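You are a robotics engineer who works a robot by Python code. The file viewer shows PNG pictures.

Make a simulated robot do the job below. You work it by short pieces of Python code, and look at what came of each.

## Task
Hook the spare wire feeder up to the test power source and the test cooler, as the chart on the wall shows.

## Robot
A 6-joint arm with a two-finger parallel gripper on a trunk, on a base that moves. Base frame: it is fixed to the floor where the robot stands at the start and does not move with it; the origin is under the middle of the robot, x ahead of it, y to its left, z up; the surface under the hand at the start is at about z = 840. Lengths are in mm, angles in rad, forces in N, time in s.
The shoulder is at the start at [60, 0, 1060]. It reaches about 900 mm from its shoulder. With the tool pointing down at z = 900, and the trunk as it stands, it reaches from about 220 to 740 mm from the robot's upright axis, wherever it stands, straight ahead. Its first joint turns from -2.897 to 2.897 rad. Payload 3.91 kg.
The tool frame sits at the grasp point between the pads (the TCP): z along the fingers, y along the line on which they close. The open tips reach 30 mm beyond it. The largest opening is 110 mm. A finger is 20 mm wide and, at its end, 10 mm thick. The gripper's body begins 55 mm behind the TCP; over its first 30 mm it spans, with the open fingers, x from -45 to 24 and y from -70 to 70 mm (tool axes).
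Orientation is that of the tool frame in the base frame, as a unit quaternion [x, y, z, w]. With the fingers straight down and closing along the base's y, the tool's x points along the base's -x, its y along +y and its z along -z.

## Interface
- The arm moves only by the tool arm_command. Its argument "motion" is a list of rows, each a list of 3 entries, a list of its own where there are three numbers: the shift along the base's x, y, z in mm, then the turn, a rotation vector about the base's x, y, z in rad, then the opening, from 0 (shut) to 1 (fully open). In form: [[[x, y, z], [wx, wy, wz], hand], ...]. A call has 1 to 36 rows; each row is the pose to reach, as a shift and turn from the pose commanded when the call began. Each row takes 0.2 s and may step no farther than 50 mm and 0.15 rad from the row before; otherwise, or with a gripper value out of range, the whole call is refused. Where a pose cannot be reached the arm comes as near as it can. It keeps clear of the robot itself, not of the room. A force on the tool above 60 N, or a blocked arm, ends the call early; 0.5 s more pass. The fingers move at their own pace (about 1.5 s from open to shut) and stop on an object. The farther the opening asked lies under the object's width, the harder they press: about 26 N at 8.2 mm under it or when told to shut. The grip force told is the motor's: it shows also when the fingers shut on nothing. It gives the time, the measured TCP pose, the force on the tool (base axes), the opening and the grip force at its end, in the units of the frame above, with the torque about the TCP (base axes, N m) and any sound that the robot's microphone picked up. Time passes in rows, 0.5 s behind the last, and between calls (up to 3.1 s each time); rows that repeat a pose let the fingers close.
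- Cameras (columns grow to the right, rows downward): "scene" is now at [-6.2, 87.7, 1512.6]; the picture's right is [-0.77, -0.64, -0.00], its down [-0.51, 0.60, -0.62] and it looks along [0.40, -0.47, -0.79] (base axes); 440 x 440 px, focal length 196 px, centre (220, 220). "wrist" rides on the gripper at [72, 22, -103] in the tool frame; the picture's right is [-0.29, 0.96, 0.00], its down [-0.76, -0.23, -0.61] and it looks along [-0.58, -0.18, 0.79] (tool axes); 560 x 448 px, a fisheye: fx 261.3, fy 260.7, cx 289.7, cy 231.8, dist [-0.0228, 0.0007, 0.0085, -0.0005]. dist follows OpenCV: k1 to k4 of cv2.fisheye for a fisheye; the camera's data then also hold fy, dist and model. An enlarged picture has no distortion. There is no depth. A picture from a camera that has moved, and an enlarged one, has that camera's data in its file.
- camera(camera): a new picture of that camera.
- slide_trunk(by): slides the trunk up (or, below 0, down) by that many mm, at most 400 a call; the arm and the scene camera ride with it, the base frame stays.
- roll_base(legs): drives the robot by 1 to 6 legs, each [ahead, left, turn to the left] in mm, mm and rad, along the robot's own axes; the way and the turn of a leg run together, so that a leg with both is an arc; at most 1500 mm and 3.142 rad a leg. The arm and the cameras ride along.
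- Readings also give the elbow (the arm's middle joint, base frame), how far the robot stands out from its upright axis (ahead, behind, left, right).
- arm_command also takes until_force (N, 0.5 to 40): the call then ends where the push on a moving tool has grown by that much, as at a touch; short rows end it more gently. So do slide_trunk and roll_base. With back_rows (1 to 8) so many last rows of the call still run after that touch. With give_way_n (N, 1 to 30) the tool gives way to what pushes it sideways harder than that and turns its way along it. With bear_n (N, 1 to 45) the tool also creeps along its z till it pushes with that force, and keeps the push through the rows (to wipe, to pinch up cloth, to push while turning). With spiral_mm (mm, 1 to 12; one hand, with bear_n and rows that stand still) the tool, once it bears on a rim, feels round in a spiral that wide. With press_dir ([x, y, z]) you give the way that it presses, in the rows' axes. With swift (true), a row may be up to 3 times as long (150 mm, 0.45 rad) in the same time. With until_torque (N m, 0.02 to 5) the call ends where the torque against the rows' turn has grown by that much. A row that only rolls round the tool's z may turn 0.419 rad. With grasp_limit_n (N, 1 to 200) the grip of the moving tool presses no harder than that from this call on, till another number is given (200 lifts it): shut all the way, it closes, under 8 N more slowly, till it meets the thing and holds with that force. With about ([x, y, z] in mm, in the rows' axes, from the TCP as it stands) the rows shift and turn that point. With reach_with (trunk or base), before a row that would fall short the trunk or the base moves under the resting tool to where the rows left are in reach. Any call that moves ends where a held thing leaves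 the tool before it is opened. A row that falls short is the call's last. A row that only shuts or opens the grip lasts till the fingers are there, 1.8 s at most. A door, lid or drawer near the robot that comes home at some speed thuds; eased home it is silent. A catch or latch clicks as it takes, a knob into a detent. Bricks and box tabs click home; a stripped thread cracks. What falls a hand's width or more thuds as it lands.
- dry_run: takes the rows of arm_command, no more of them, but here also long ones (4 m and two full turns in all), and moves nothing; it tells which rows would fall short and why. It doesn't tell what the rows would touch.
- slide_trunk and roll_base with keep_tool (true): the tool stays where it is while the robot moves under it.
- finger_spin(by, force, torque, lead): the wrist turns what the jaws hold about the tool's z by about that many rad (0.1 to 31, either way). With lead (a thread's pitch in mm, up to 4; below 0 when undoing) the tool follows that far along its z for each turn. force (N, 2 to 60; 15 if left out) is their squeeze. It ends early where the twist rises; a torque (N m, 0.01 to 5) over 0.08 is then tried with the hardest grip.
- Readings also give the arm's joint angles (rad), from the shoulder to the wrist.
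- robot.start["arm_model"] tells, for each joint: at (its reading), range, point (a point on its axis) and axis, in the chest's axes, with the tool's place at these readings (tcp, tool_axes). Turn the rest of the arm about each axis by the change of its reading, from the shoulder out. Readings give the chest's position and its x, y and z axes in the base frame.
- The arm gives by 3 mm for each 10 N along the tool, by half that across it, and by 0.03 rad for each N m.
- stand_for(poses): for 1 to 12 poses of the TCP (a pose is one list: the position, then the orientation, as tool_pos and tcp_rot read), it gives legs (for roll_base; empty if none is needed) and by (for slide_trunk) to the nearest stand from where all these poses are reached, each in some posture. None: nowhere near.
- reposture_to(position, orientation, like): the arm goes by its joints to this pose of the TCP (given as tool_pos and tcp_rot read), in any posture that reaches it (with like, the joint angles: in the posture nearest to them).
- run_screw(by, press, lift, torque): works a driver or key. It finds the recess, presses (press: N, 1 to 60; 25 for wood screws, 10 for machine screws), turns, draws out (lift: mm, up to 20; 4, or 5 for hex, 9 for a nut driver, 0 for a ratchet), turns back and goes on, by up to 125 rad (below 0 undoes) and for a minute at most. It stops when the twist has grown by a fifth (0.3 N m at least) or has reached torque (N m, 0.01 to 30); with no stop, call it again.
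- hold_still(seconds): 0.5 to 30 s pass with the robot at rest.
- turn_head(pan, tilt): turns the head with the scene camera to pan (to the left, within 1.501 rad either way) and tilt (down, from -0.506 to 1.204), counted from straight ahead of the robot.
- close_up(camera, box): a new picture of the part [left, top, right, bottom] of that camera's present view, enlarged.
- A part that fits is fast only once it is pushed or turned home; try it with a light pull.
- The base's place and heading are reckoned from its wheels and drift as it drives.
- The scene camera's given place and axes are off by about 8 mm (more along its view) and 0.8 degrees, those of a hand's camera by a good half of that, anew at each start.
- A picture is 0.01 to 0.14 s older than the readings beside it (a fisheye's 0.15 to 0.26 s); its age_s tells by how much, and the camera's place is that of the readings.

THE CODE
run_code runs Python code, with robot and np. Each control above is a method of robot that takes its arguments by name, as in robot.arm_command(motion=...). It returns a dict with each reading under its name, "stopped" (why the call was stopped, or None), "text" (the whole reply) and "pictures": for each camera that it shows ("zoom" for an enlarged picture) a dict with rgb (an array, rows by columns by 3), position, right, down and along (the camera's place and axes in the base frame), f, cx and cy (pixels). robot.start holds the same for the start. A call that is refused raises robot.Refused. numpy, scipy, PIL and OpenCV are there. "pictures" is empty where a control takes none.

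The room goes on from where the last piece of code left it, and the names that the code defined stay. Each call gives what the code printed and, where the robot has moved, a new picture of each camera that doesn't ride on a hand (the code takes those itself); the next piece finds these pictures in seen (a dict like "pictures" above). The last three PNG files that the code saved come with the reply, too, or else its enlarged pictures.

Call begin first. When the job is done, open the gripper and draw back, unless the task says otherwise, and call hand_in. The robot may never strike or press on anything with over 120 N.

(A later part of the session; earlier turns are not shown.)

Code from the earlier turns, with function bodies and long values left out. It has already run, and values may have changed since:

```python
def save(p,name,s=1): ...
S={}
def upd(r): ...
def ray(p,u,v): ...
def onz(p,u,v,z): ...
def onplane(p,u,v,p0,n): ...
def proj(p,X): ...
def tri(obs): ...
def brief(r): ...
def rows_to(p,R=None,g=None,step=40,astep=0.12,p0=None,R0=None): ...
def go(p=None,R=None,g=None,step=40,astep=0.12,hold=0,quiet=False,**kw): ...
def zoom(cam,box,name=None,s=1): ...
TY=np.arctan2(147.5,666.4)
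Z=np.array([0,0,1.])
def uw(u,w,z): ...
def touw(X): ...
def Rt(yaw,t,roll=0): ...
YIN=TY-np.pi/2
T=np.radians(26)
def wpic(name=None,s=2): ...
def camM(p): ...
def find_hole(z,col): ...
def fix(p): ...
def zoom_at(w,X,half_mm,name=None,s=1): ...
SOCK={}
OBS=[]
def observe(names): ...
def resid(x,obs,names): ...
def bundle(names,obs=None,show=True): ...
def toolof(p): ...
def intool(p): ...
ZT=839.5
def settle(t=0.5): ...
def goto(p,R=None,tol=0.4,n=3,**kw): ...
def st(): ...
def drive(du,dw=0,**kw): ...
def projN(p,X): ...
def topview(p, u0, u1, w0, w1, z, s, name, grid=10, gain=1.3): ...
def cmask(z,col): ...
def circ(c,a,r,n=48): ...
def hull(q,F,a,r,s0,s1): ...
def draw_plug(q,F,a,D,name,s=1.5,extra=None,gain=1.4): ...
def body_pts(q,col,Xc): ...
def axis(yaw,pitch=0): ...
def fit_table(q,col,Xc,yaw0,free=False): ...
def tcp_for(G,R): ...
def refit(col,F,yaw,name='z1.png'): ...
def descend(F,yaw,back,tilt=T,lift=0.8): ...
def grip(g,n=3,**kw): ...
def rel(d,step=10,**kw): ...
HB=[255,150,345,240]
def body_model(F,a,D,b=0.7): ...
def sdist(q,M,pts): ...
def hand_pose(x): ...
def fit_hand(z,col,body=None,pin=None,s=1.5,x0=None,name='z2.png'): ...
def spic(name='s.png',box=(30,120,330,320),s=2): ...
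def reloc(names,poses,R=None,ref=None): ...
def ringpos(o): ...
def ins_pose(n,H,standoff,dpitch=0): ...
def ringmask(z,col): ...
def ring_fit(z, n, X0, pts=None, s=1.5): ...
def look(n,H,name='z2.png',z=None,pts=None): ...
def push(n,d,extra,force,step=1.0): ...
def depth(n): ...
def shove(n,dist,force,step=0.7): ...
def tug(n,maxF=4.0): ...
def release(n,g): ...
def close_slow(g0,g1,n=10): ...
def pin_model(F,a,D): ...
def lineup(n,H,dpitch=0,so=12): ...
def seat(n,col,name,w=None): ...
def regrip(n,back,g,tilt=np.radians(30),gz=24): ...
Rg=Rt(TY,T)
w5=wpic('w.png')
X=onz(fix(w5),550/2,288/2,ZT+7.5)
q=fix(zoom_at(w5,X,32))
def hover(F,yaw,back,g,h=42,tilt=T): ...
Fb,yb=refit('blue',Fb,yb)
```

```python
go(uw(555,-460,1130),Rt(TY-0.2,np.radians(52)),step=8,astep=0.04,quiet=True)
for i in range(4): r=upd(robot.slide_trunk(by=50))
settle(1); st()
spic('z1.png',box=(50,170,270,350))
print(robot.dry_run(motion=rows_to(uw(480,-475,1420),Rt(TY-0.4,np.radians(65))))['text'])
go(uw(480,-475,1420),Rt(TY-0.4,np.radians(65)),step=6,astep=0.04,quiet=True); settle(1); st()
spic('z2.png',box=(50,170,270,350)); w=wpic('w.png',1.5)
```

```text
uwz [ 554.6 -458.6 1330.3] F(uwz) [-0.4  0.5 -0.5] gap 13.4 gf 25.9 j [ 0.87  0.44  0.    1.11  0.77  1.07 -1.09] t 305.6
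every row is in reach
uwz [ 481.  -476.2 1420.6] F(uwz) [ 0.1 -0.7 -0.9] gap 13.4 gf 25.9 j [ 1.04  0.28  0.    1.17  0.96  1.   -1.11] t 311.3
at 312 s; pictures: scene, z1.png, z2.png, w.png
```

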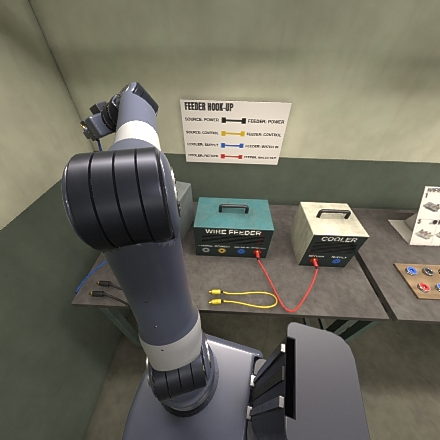

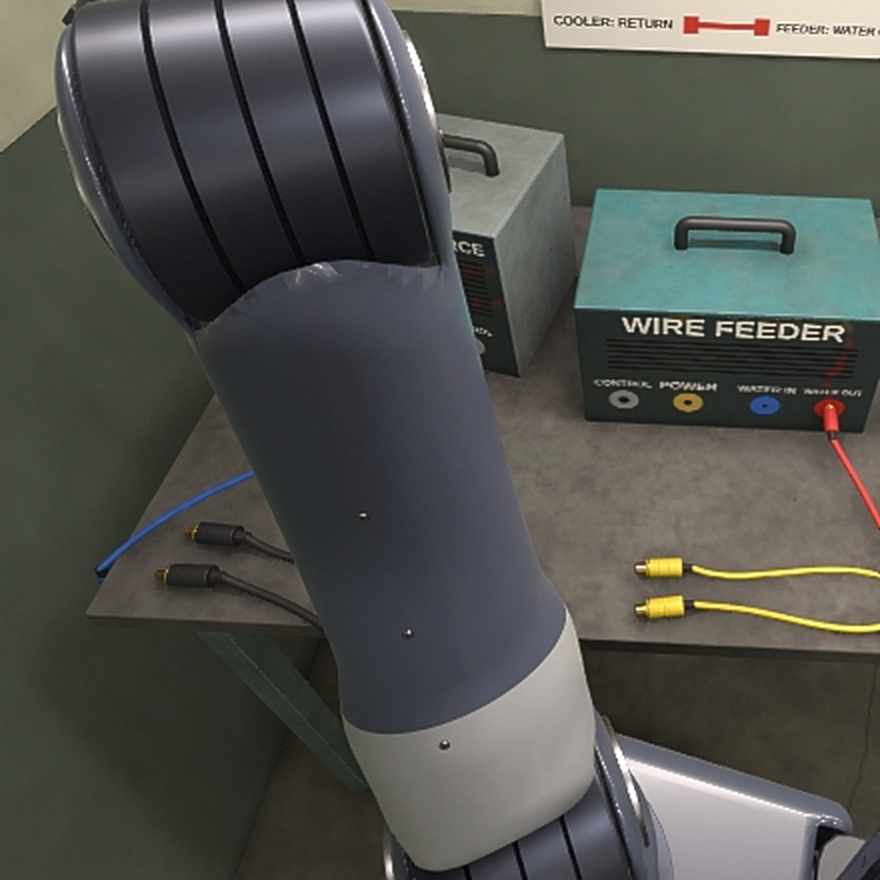

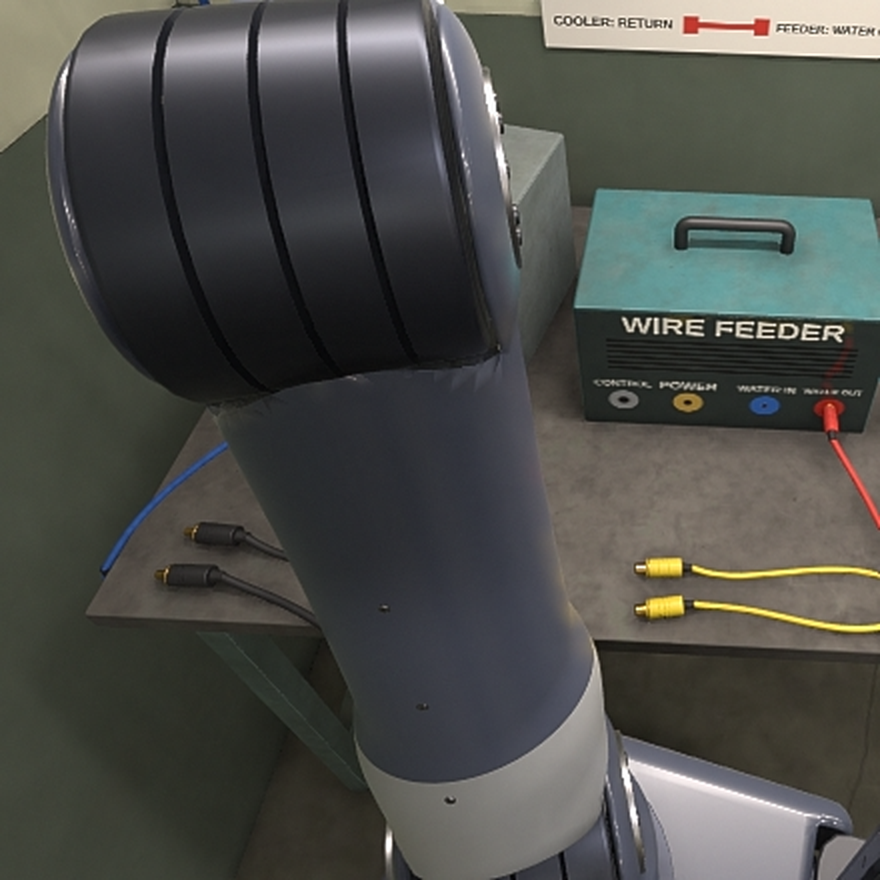

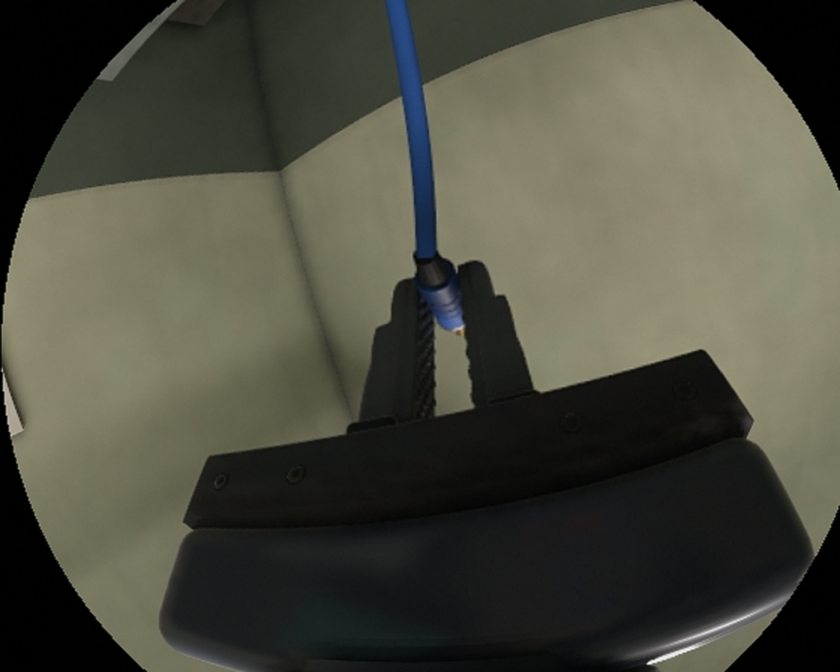

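```python
spic('z1.png',box=(55,250,135,330),s=1.5)
Rh=Rt(TY-0.4,np.radians(80))
print(robot.dry_run(motion=rows_to(uw(640,-430,1600),Rh))['text'])
go(uw(620,-440,1500),Rt(TY-0.4,np.radians(75)),step=6,astep=0.04,quiet=True); settle(1); st()
spic('z2.png',box=(30,210,170,350),s=1.5)
go(uw(640,-430,1600),Rh,step=5,astep=0.04,quiet=True); settle(2); st()
spic('z3.png',box=(30,210,170,350),s=1.5)
```

```text
every row is in reach
uwz [ 620.5 -439.1 1498.7] F(uwz) [ 0.   0.1 -0.9] gap 13.4 gf 26.1 j [ 0.72  0.36  0.    0.93  0.79  0.76 -0.79] t 320.2
uwz [ 637.6 -430.  1601. ] F(uwz) [-1.2 -0.2 -1. ] gap 13.4 gf 25.8 j [ 0.68  0.46  0.    0.53  0.66  0.89 -0.55] t 326.6
at 327 s; pictures: scene, z1.png, z2.png, z3.png
```

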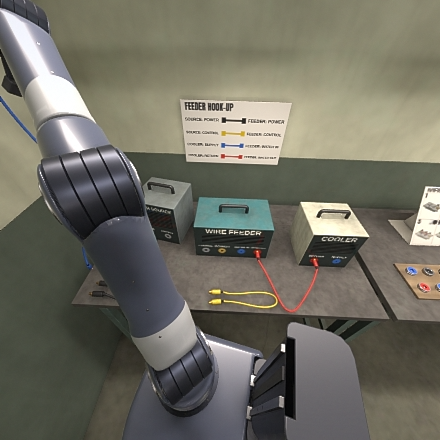

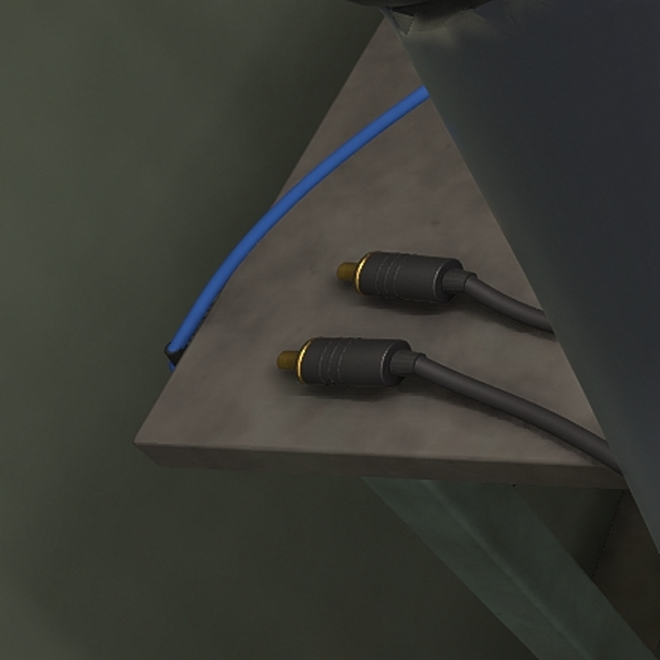

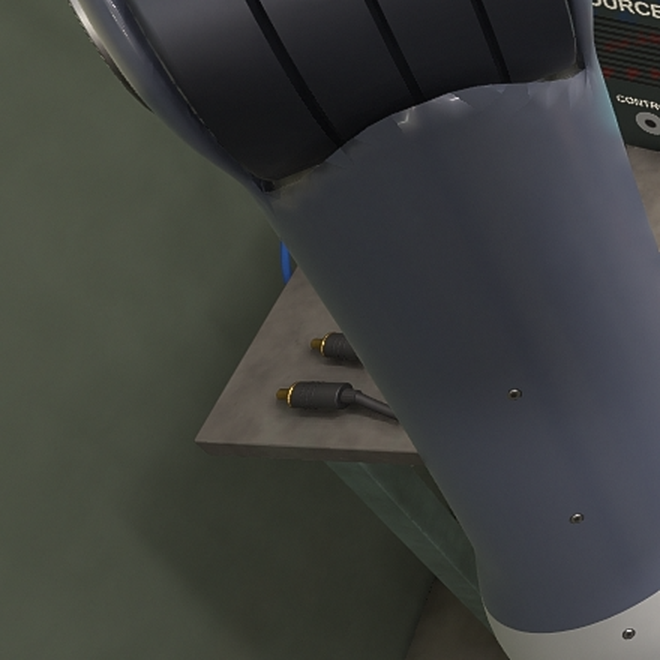

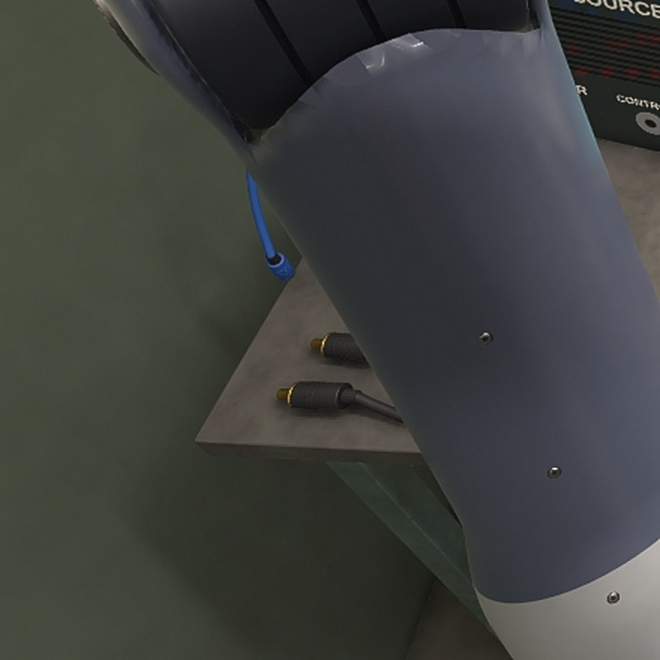

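```python
Rh=Rt(TY-0.4,np.radians(95))
print(robot.dry_run(motion=rows_to(uw(625,-430,1670),Rh))['text'])
go(uw(625,-430,1670),Rh,step=5,astep=0.03,quiet=True); settle(1.5); st()
spic('z1.png',box=(30,210,170,350),s=1.5)
Rh2=Rt(TY-1.0,np.radians(92))
print(robot.dry_run(motion=rows_to(uw(420,-470,1680),Rh2))['text'])
```

```text
every row is in reach
uwz [ 625.7 -429.7 1670. ] F(uwz) [-0.2  0.4 -0.4] gap 13.4 gf 26.9 j [ 0.7   0.45  0.    0.49  0.85  0.72 -0.66] t 331.5
every row is in reach
at 332 s; pictures: scene, z1.png
```

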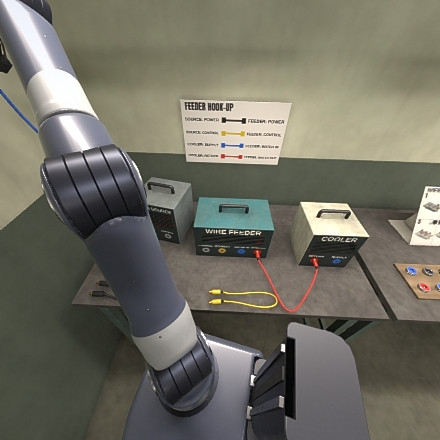

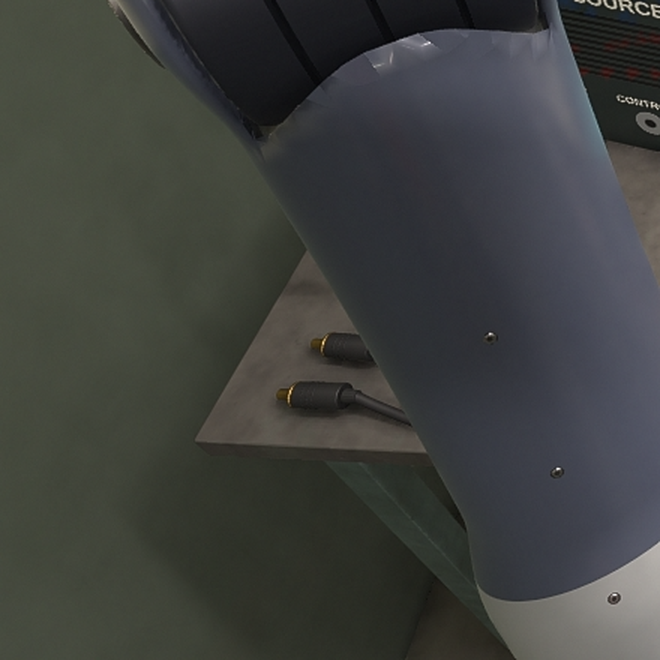

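```python
Rh2=Rt(TY-1.0,np.radians(92))
go(uw(450,-410,1675),Rh2,step=8,astep=0.03,quiet=True); st()
print(robot.dry_run(motion=rows_to(uw(60,-410,1675),Rh2))['text'])
go(uw(250,-410,1675),Rh2,step=8,astep=0.03,quiet=True); settle(1); st()
spic('z1.png',box=(60,60,340,340),s=2)
```

```text
uwz [ 449.6 -408.6 1673.1] F(uwz) [-0.5  0.  -1.6] gap 13.4 gf 26.0 j [ 0.75  0.02  0.    0.95 -0.06  0.56  0.06] t 340.6
every row is in reach
uwz [ 250.5 -411.5 1675.8] F(uwz) [-0.6  0.9 -0.8] gap 13.4 gf 26.3 j [ 1.54 -0.08  0.    1.03  1.05  0.92 -0.78] t 347.1
at 347 s; pictures: scene, z1.png
```

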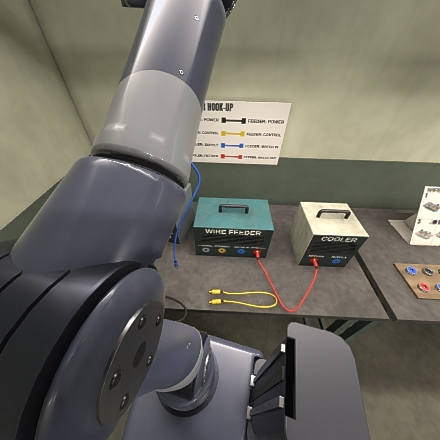

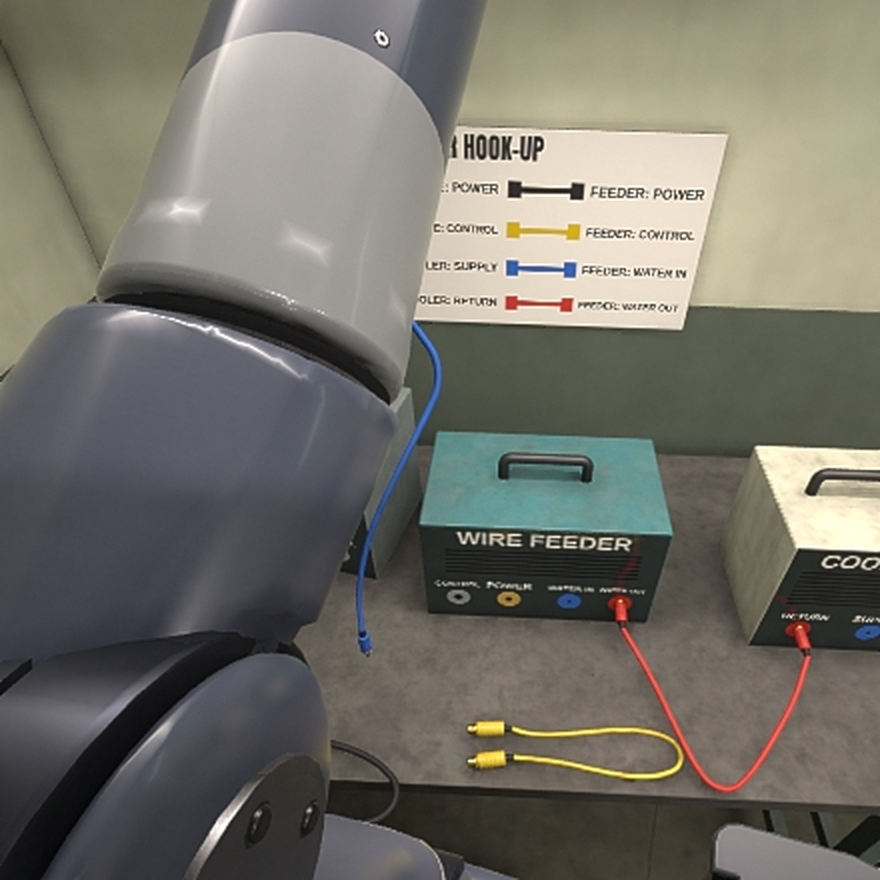

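```python
za=zoom('scene',[150,235,220,305]); pa=toolof(wpic())[0]; save(za,'z1.png',1.5)
go(uw(170,-425,1675),Rh2,step=6,quiet=True); settle(2); st()
zb2=zoom('scene',[160,235,230,305]); pb=toolof(wpic())[0]; save(zb2,'z2.png',1.5)
```

```text
uwz [ 171.3 -425.7 1674.9] F(uwz) [ 0.1  0.3 -0.9] gap 13.4 gf 25.6 j [ 1.83  0.02  0.    0.95  1.29  1.13 -0.92] t 353.0
at 353 s; pictures: scene, z1.png, z2.png
```

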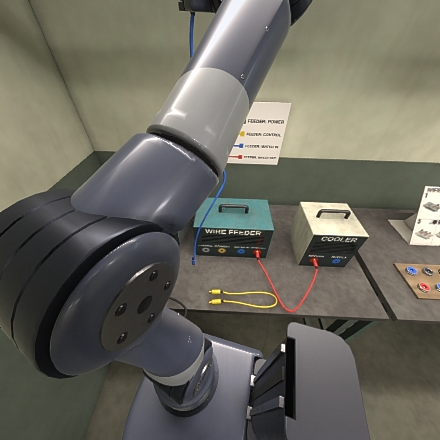

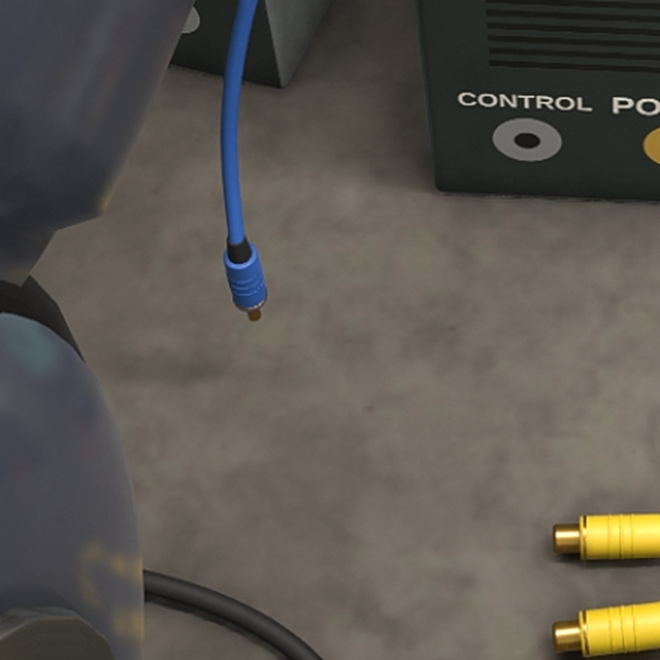

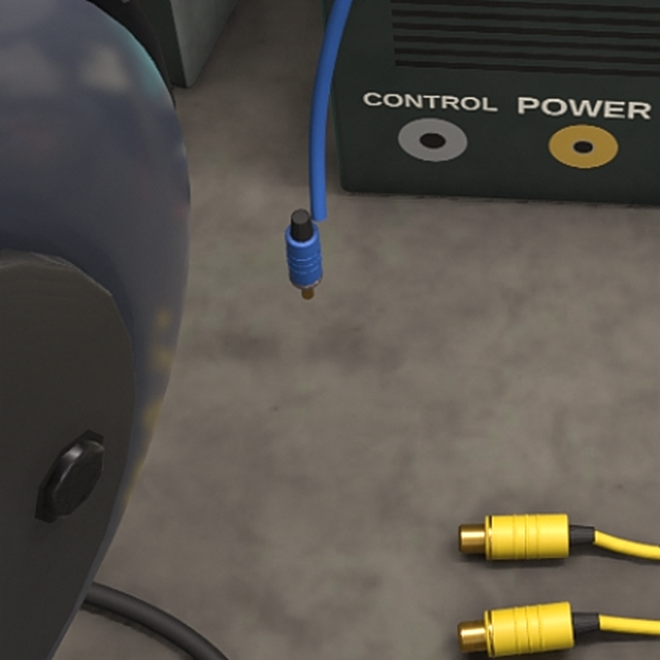

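```python
zb3=dict(zb2); zb3['position']=np.array(zb2['position'])-(pb-pa)
X,e=tri([(za,236/1.5,240/1.5),(zb3,319/1.5,217/1.5)]); print('boot',touw(X+pb-pa),e)
go(uw(180,-435,1675),Rh2,step=4,quiet=True); settle(3)
go(uw(175,-435,1600),Rt(TY-1.0,np.radians(88)),step=5,astep=0.02,quiet=True); settle(1); st()
spic('z1.png',box=(140,200,260,320),s=1.5)
go(uw(70,-440,1530),Rt(TY-1.1,np.radians(75)),step=6,astep=0.02,quiet=True); settle(1); st()
spic('z2.png',box=(140,140,340,340),s=2)
```

```text
boot [ 247.105 -443.301  889.542] [1.27, 1.27]
uwz [ 174.2 -435.1 1600.8] F(uwz) [-0.8 -0.1 -1.2] gap 13.4 gf 26.1 j [ 1.8  -0.04  0.    1.2   1.29  1.08 -1.08] t 363.6
uwz [  70.4 -440.2 1529.5] F(uwz) [-0.7  0.2  0. ] gap 13.4 gf 25.4 j [ 2.03  0.06  0.    1.18  1.18  1.27 -1.14] t 369.3
at 369 s; pictures: scene, z1.png, z2.png
```

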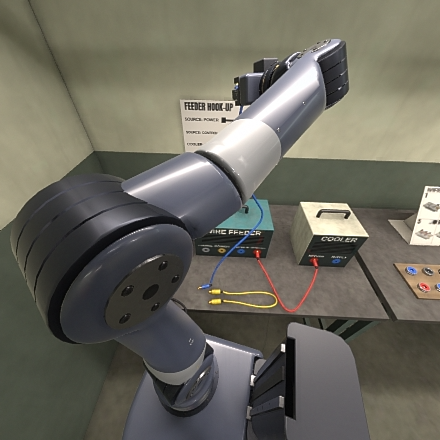

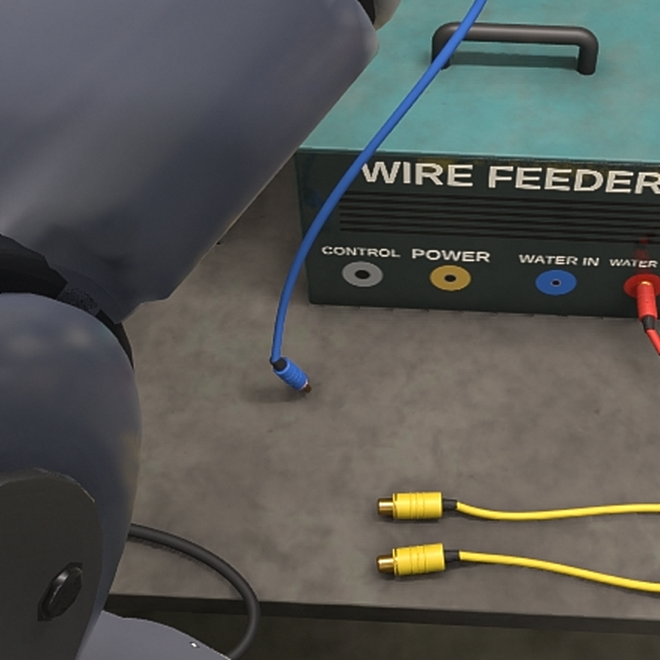

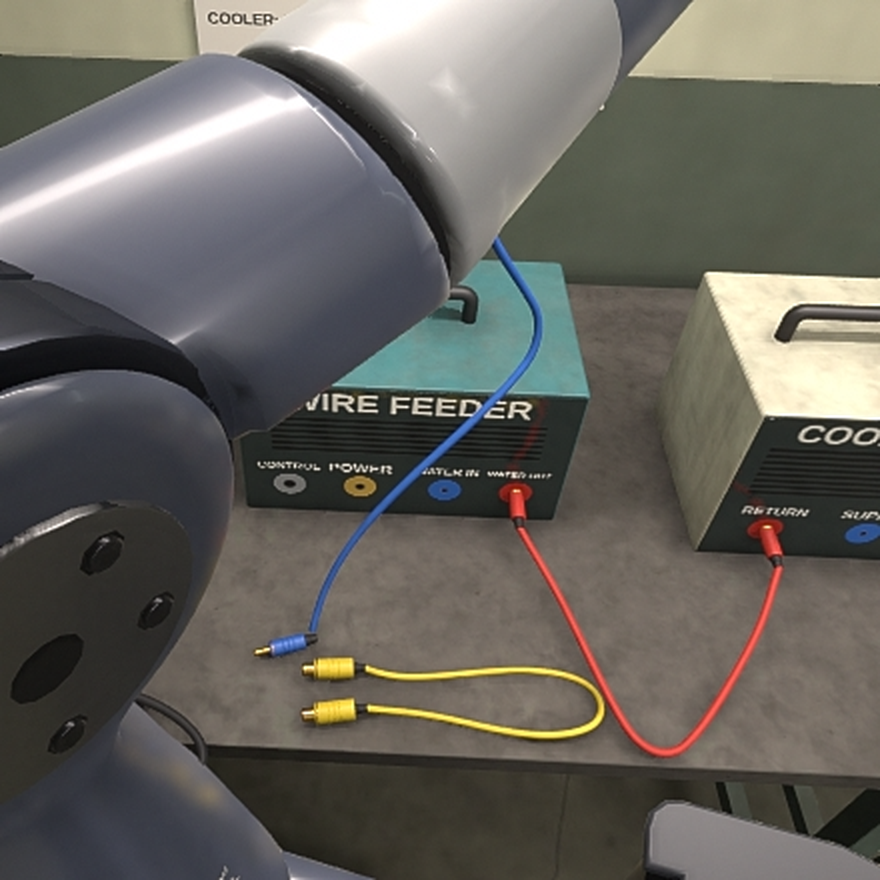

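```python
go(uw(130,-480,1630),Rt(TY-1.1,np.radians(80)),step=6,astep=0.02,quiet=True); settle(1); st()
spic('z1.png',box=(140,140,340,340),s=1.5)
print(robot.dry_run(motion=rows_to(uw(-50,-480,1570),Rt(TY-1.25,np.radians(70))))['text'])
go(uw(-50,-480,1570),Rt(TY-1.25,np.radians(70)),step=7,astep=0.02,quiet=True); settle(1); st()
spic('z2.png',box=(140,140,340,340),s=2)
```

```text
uwz [ 130.6 -478.7 1630.5] F(uwz) [ 0.1  0.1 -0.6] gap 13.4 gf 26.4 j [ 1.82  0.15  0.    0.82  1.02  1.17 -0.8 ] t 376.6
every row is in reach
uwz [ -50.9 -482.1 1569.3] F(uwz) [ 0.2 -0.3 -1.4] gap 13.4 gf 26.3 j [ 2.15  0.39  0.    0.63  1.03  1.41 -0.89] t 384.1
at 384 s; pictures: scene, z1.png, z2.png
```

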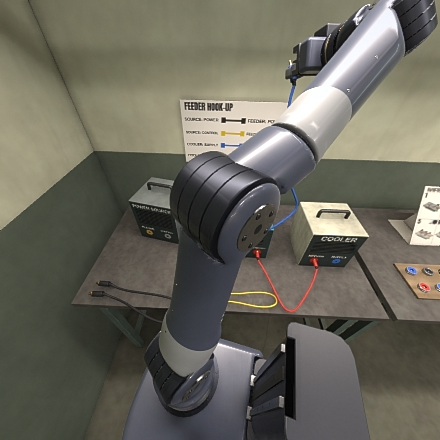

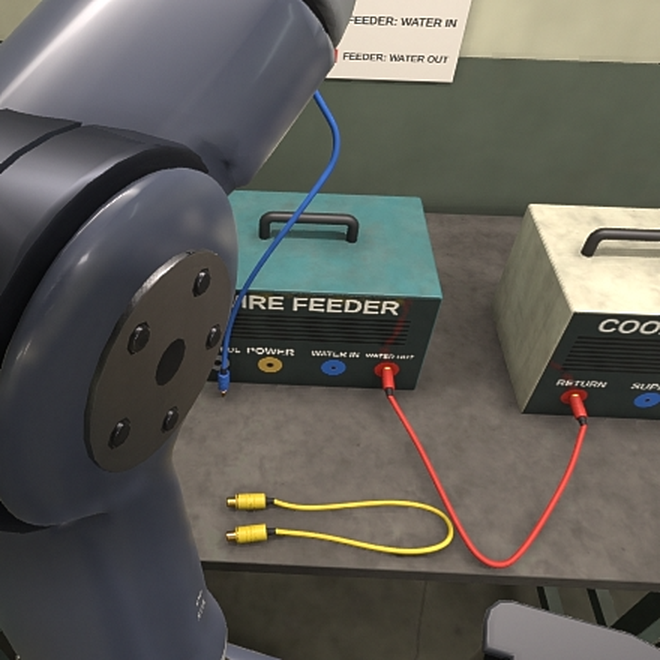

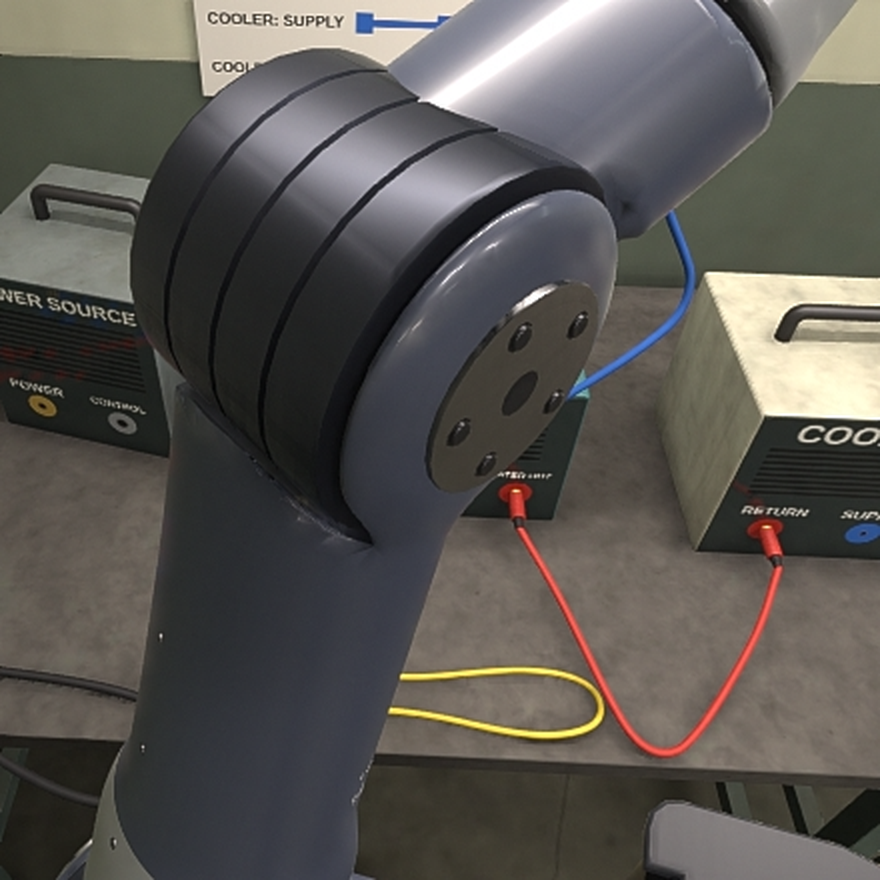

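```python
drive(-120,keep_tool=True); st()
spic('z1.png',box=(120,140,340,340),s=1.5)
print(robot.dry_run(motion=rows_to(uw(-190,-455,1430),Rt(TY-1.35,np.radians(55))))['text'])
go(uw(-190,-455,1430),Rt(TY-1.35,np.radians(55)),step=7,astep=0.02,quiet=True); settle(1); st()
spic('z2.png',box=(120,140,340,340),s=2); w=wpic('w.png',1.5)
```

```text
None [4.3, 0.5, 0.005]
uwz [ -50.5 -482.5 1568.4] F(uwz) [ 0.1 -0.4 -0.5] gap 13.4 gf 26.5 j [ 1.9   0.16  0.    0.91  0.88  1.2  -0.8 ] t 387.6
every row is in reach
uwz [-190.4 -454.  1429.9] F(uwz) [ 0.1 -0.1 -0.5] gap 13.4 gf 25.8 j [ 2.16  0.26  0.    1.06  0.82  1.3  -1.04] t 394.8
at 395 s; pictures: scene, z1.png, z2.png, w.png
```

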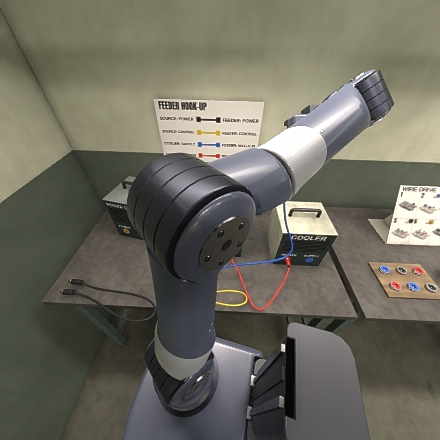

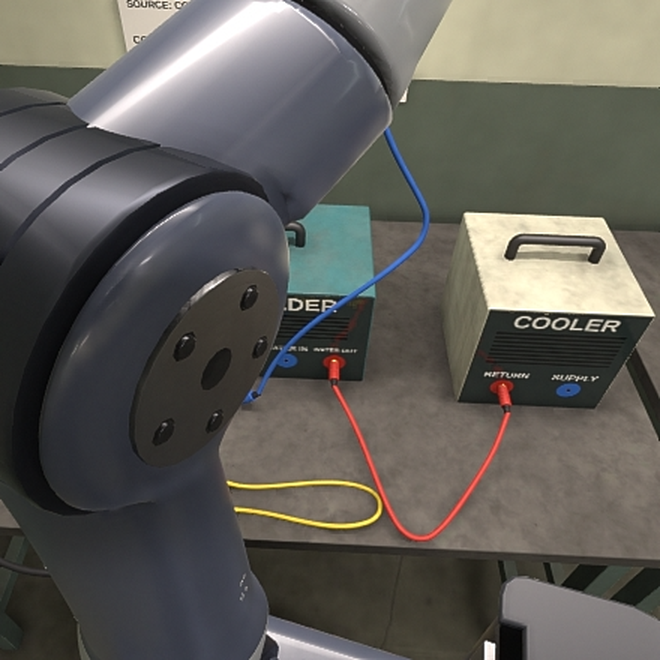

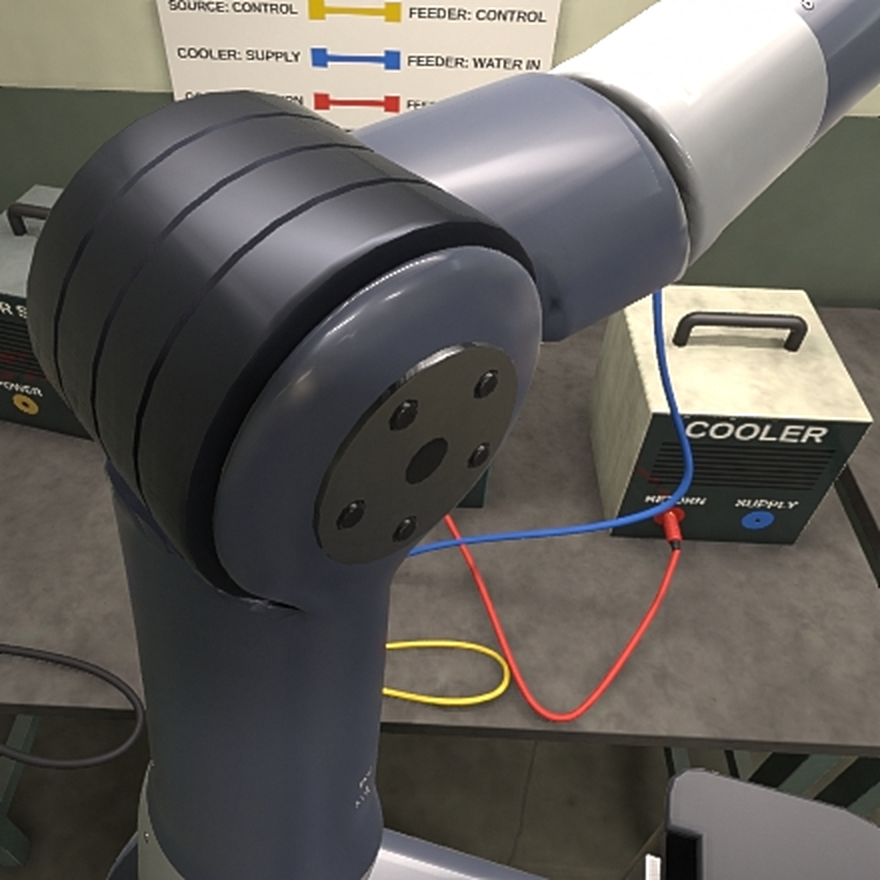

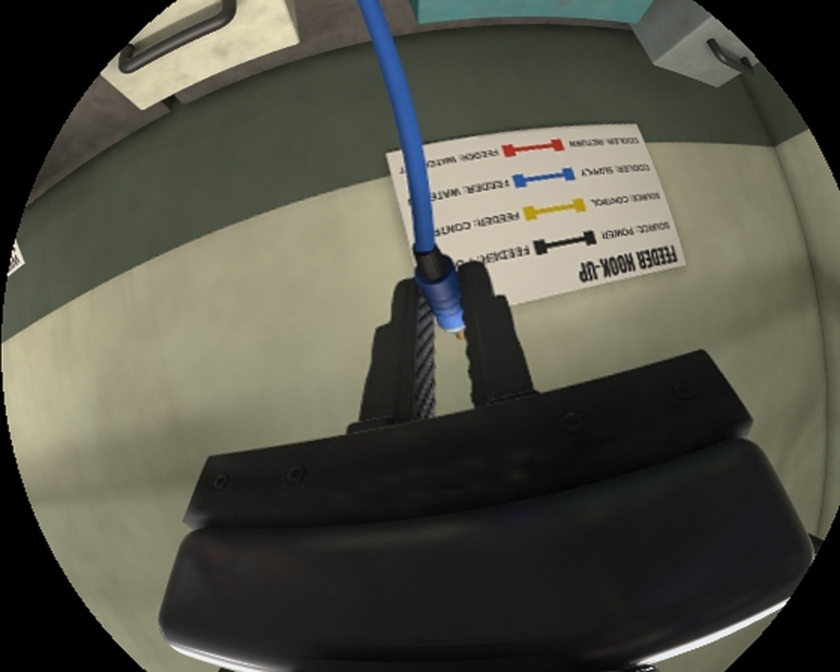

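```python
for i in range(2): r=upd(robot.slide_trunk(by=-50))
go(uw(-240,-440,1280),Rt(TY-1.45,np.radians(48)),step=7,astep=0.02,quiet=True)
for i in range(2): r=upd(robot.slide_trunk(by=-50))
go(uw(-310,-405,1110),Rt(TY-1.5,np.radians(40)),step=7,astep=0.02,quiet=True); settle(1); st()
spic('z1.png',box=(120,140,360,360),s=2); w=wpic('w.png',1.5)
```

```text
uwz [-311.9 -404.1 1109.1] F(uwz) [-0.  -0.5 -1.1] gap 13.4 gf 25.7 j [ 2.33  0.43  0.    1.1   0.62  1.29 -1.13] t 406.9
at 407 s; pictures: scene, z1.png, w.png
```

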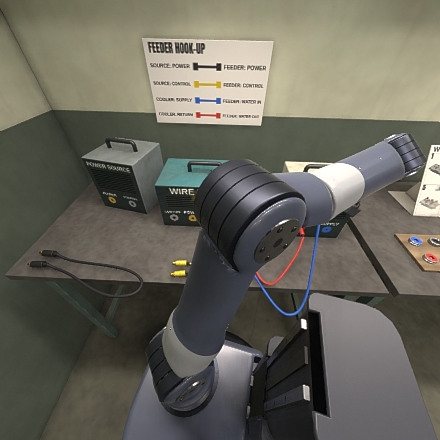

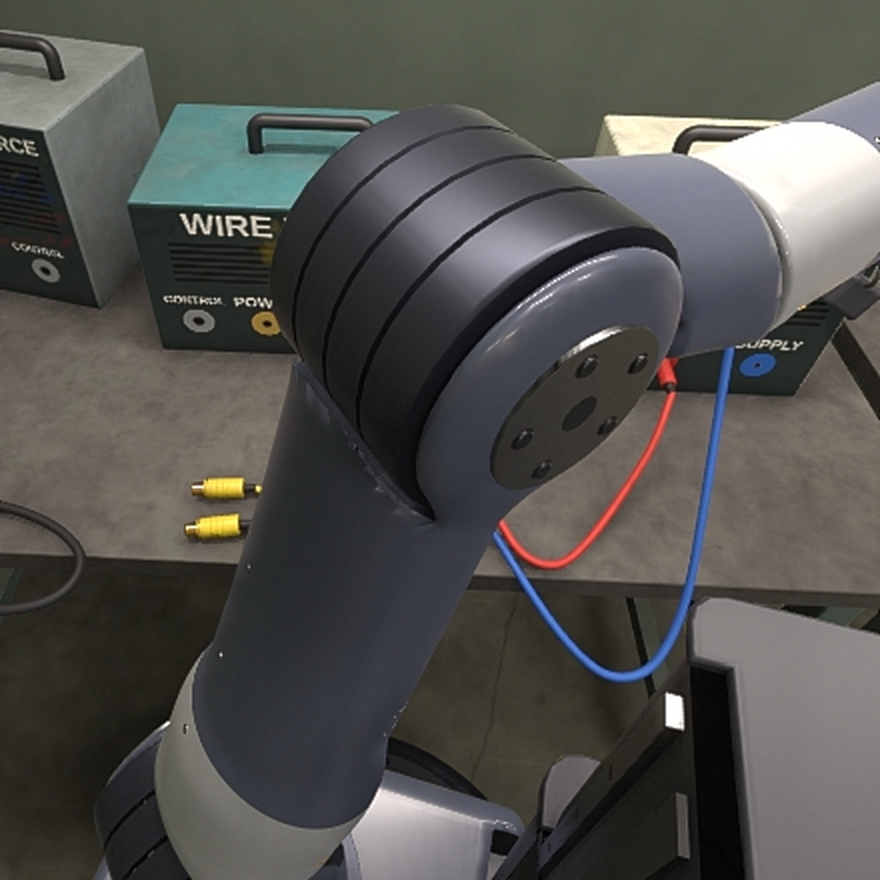

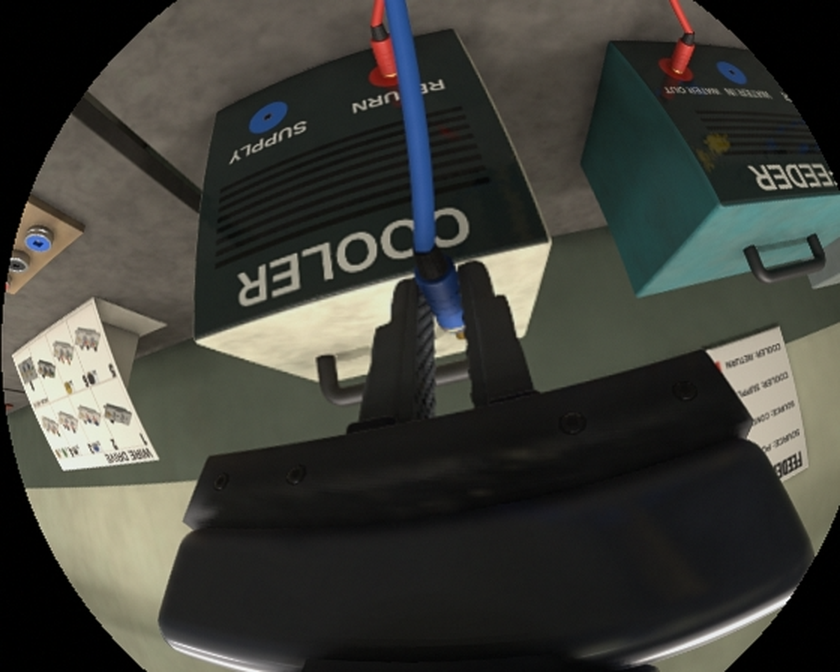

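```python
R1=Rt(YIN,np.radians(28))
go(uw(-400,-392,940),R1,step=6,astep=0.02,quiet=True); settle(1); st()
w=wpic('w.png',2)
go(uw(-405,-392,892),R1,step=5,quiet=True)
r=rel([0,0,-30],step=1.5,until_force=10); st()
zh=zoom('wrist',HB,'z1.png',1.5)
```

```text
uwz [-399.5 -394.1  941.3] F(uwz) [-0.1  1.   0.2] gap 13.4 gf 26.0 j [ 2.37  0.73  0.    1.08  0.46  1.1  -1.18] t 415.3
stopped in row 17: the force on the tool changed by as much as was asked; the commanded pose now lies on the row's line, as far along as the tool got
uwz [-405.  -390.3  872.2] F(uwz) [0.3 0.3 2.3] gap 13.4 gf 26.0 j [ 2.38  0.81  0.    1.15  0.5   0.97 -1.26] t 421.9
at 422 s; pictures: scene, w.png, z1.png
```

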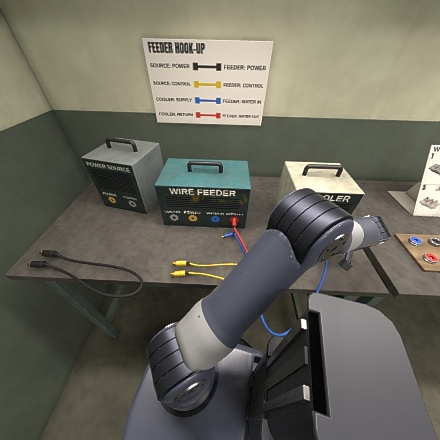

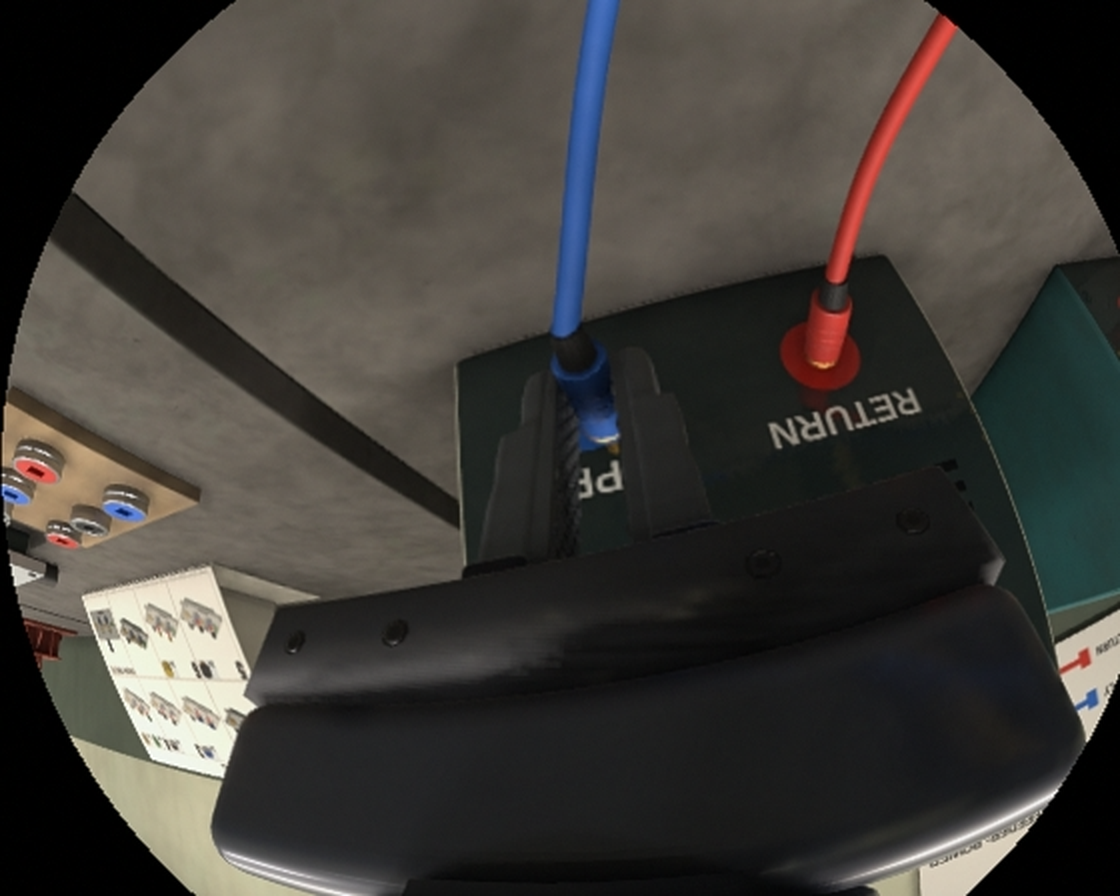

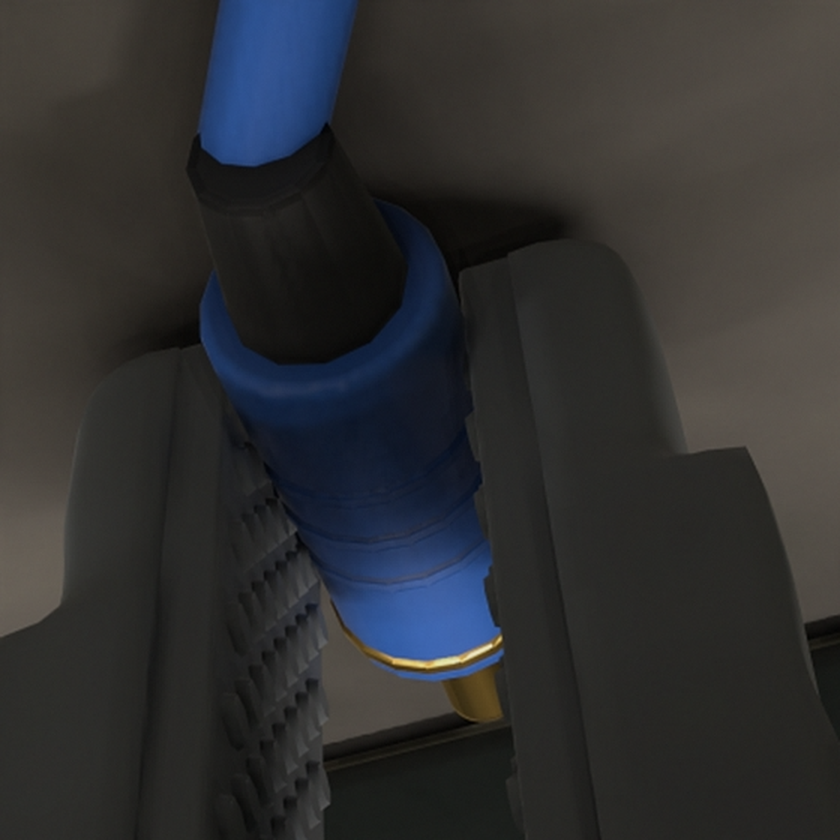

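```python
HBl=fit_hand(zh,'blue',body=[(200,325),(203,295),(215,370),(280,510),(335,615),(380,669),(425,680),(480,667),(405,210),(428,233),(455,295),(380,198)],pin=[(485,723),(460,715),(448,697),(502,719)],name='z1.png')
grip(0.0,3,grasp_limit_n=8)
r=rel([0,0,-6],step=0.8,until_force=8); st()
grip(0.0,4,grasp_limit_n=200)
zh=zoom('wrist',HB,'z2.png',1.5)
```

```text
centre [ 0.764  0.034 25.261] pitch 22.5 yaw -0.0 front [-14.482   0.023  31.571] tip [-28.804   0.012  37.497] rms 0.98
uwz [-406.  -391.1  872.3] F(uwz) [ 0.3 -0.2 -0.1] gap 14.0 gf 9.6 j [ 2.38  0.81  0.    1.16  0.51  0.96 -1.28] t 422.6
stopped in row 8: the force on the tool changed by as much as was asked; the commanded pose now lies on the row's line, as far along as the tool got
uwz [-406.3 -390.6  872.1] F(uwz) [-0.8  0.6  1.6] gap 14.0 gf 8.6 j [ 2.38  0.81  0.    1.16  0.51  0.96 -1.28] t 424.7
uwz [-404.  -390.8  871.7] F(uwz) [-0.4 -1.2  2.6] gap 13.4 gf 26.2 j [ 2.38  0.81  0.    1.16  0.5   0.96 -1.27] t 425.6
at 426 s; pictures: scene, z1.png, z2.png
```

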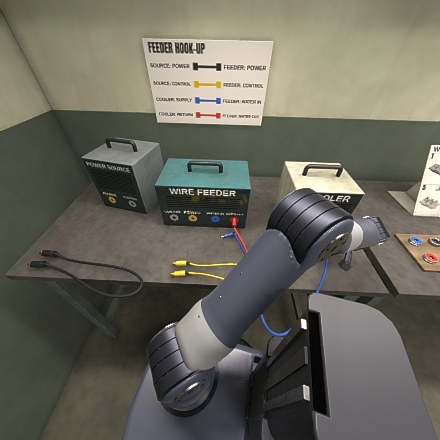

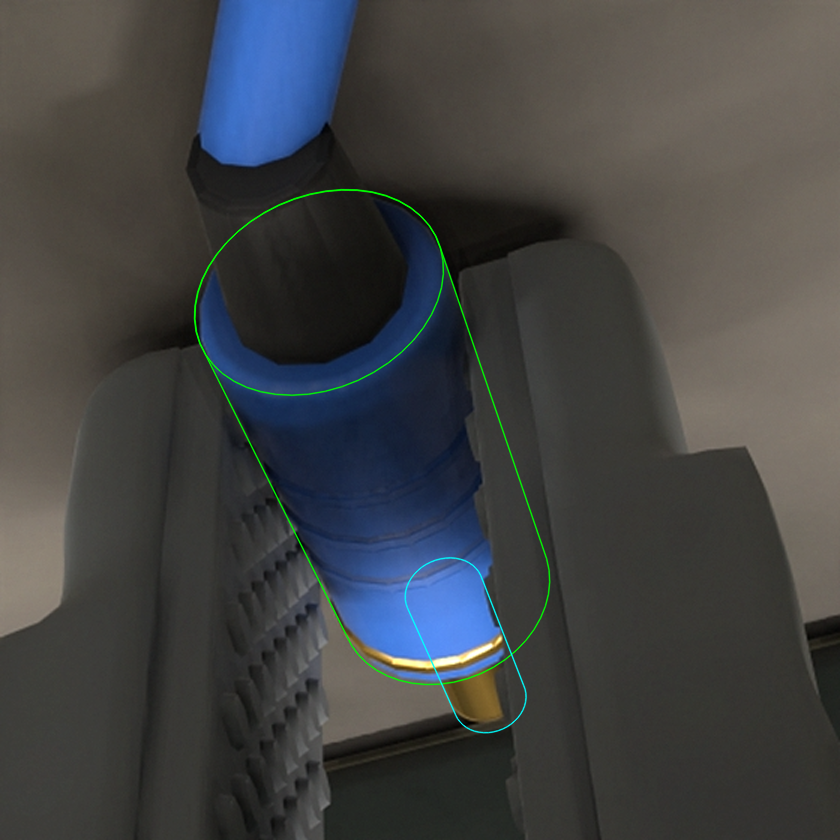

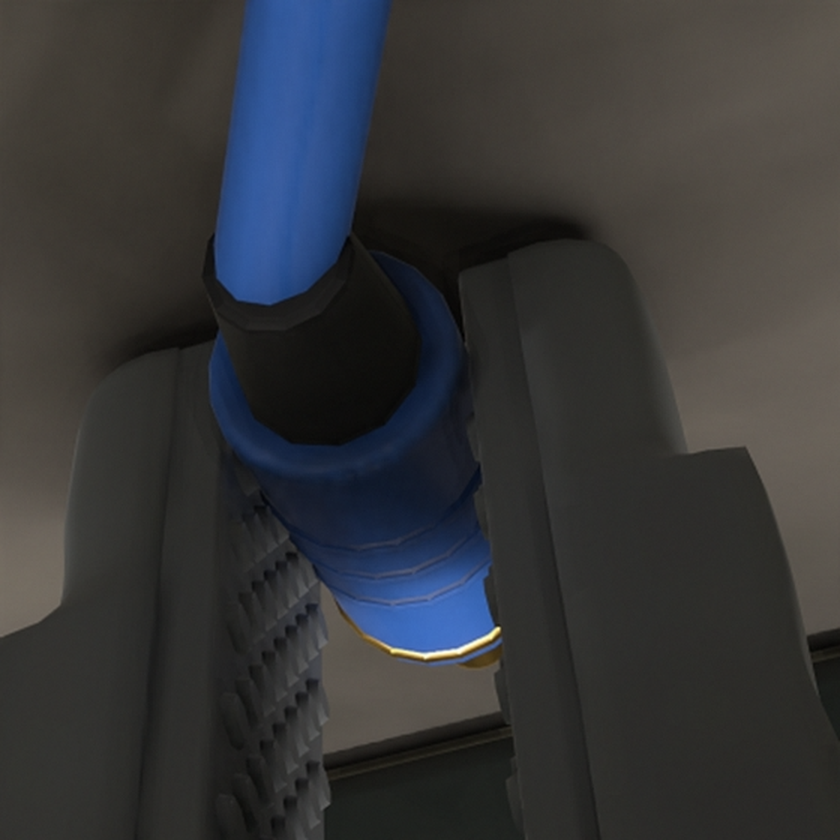

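```python
go(uw(-405,-385,915),R1,step=5,quiet=True)
go(uw(-365,-385,922),R1,step=6,quiet=True); settle(1)
k=len(OBS); print(observe(['c_sup']))
for o in OBS[k:]: print(o['n'],touw(ringpos(o)),touw(SOCK[o['n']]['X'])); SOCK[o['n']]['X']=ringpos(o)
zh=zoom('wrist',HB,'z1.png',1.5)
```

```text
[]
at 431 s; pictures: scene, z1.png
```

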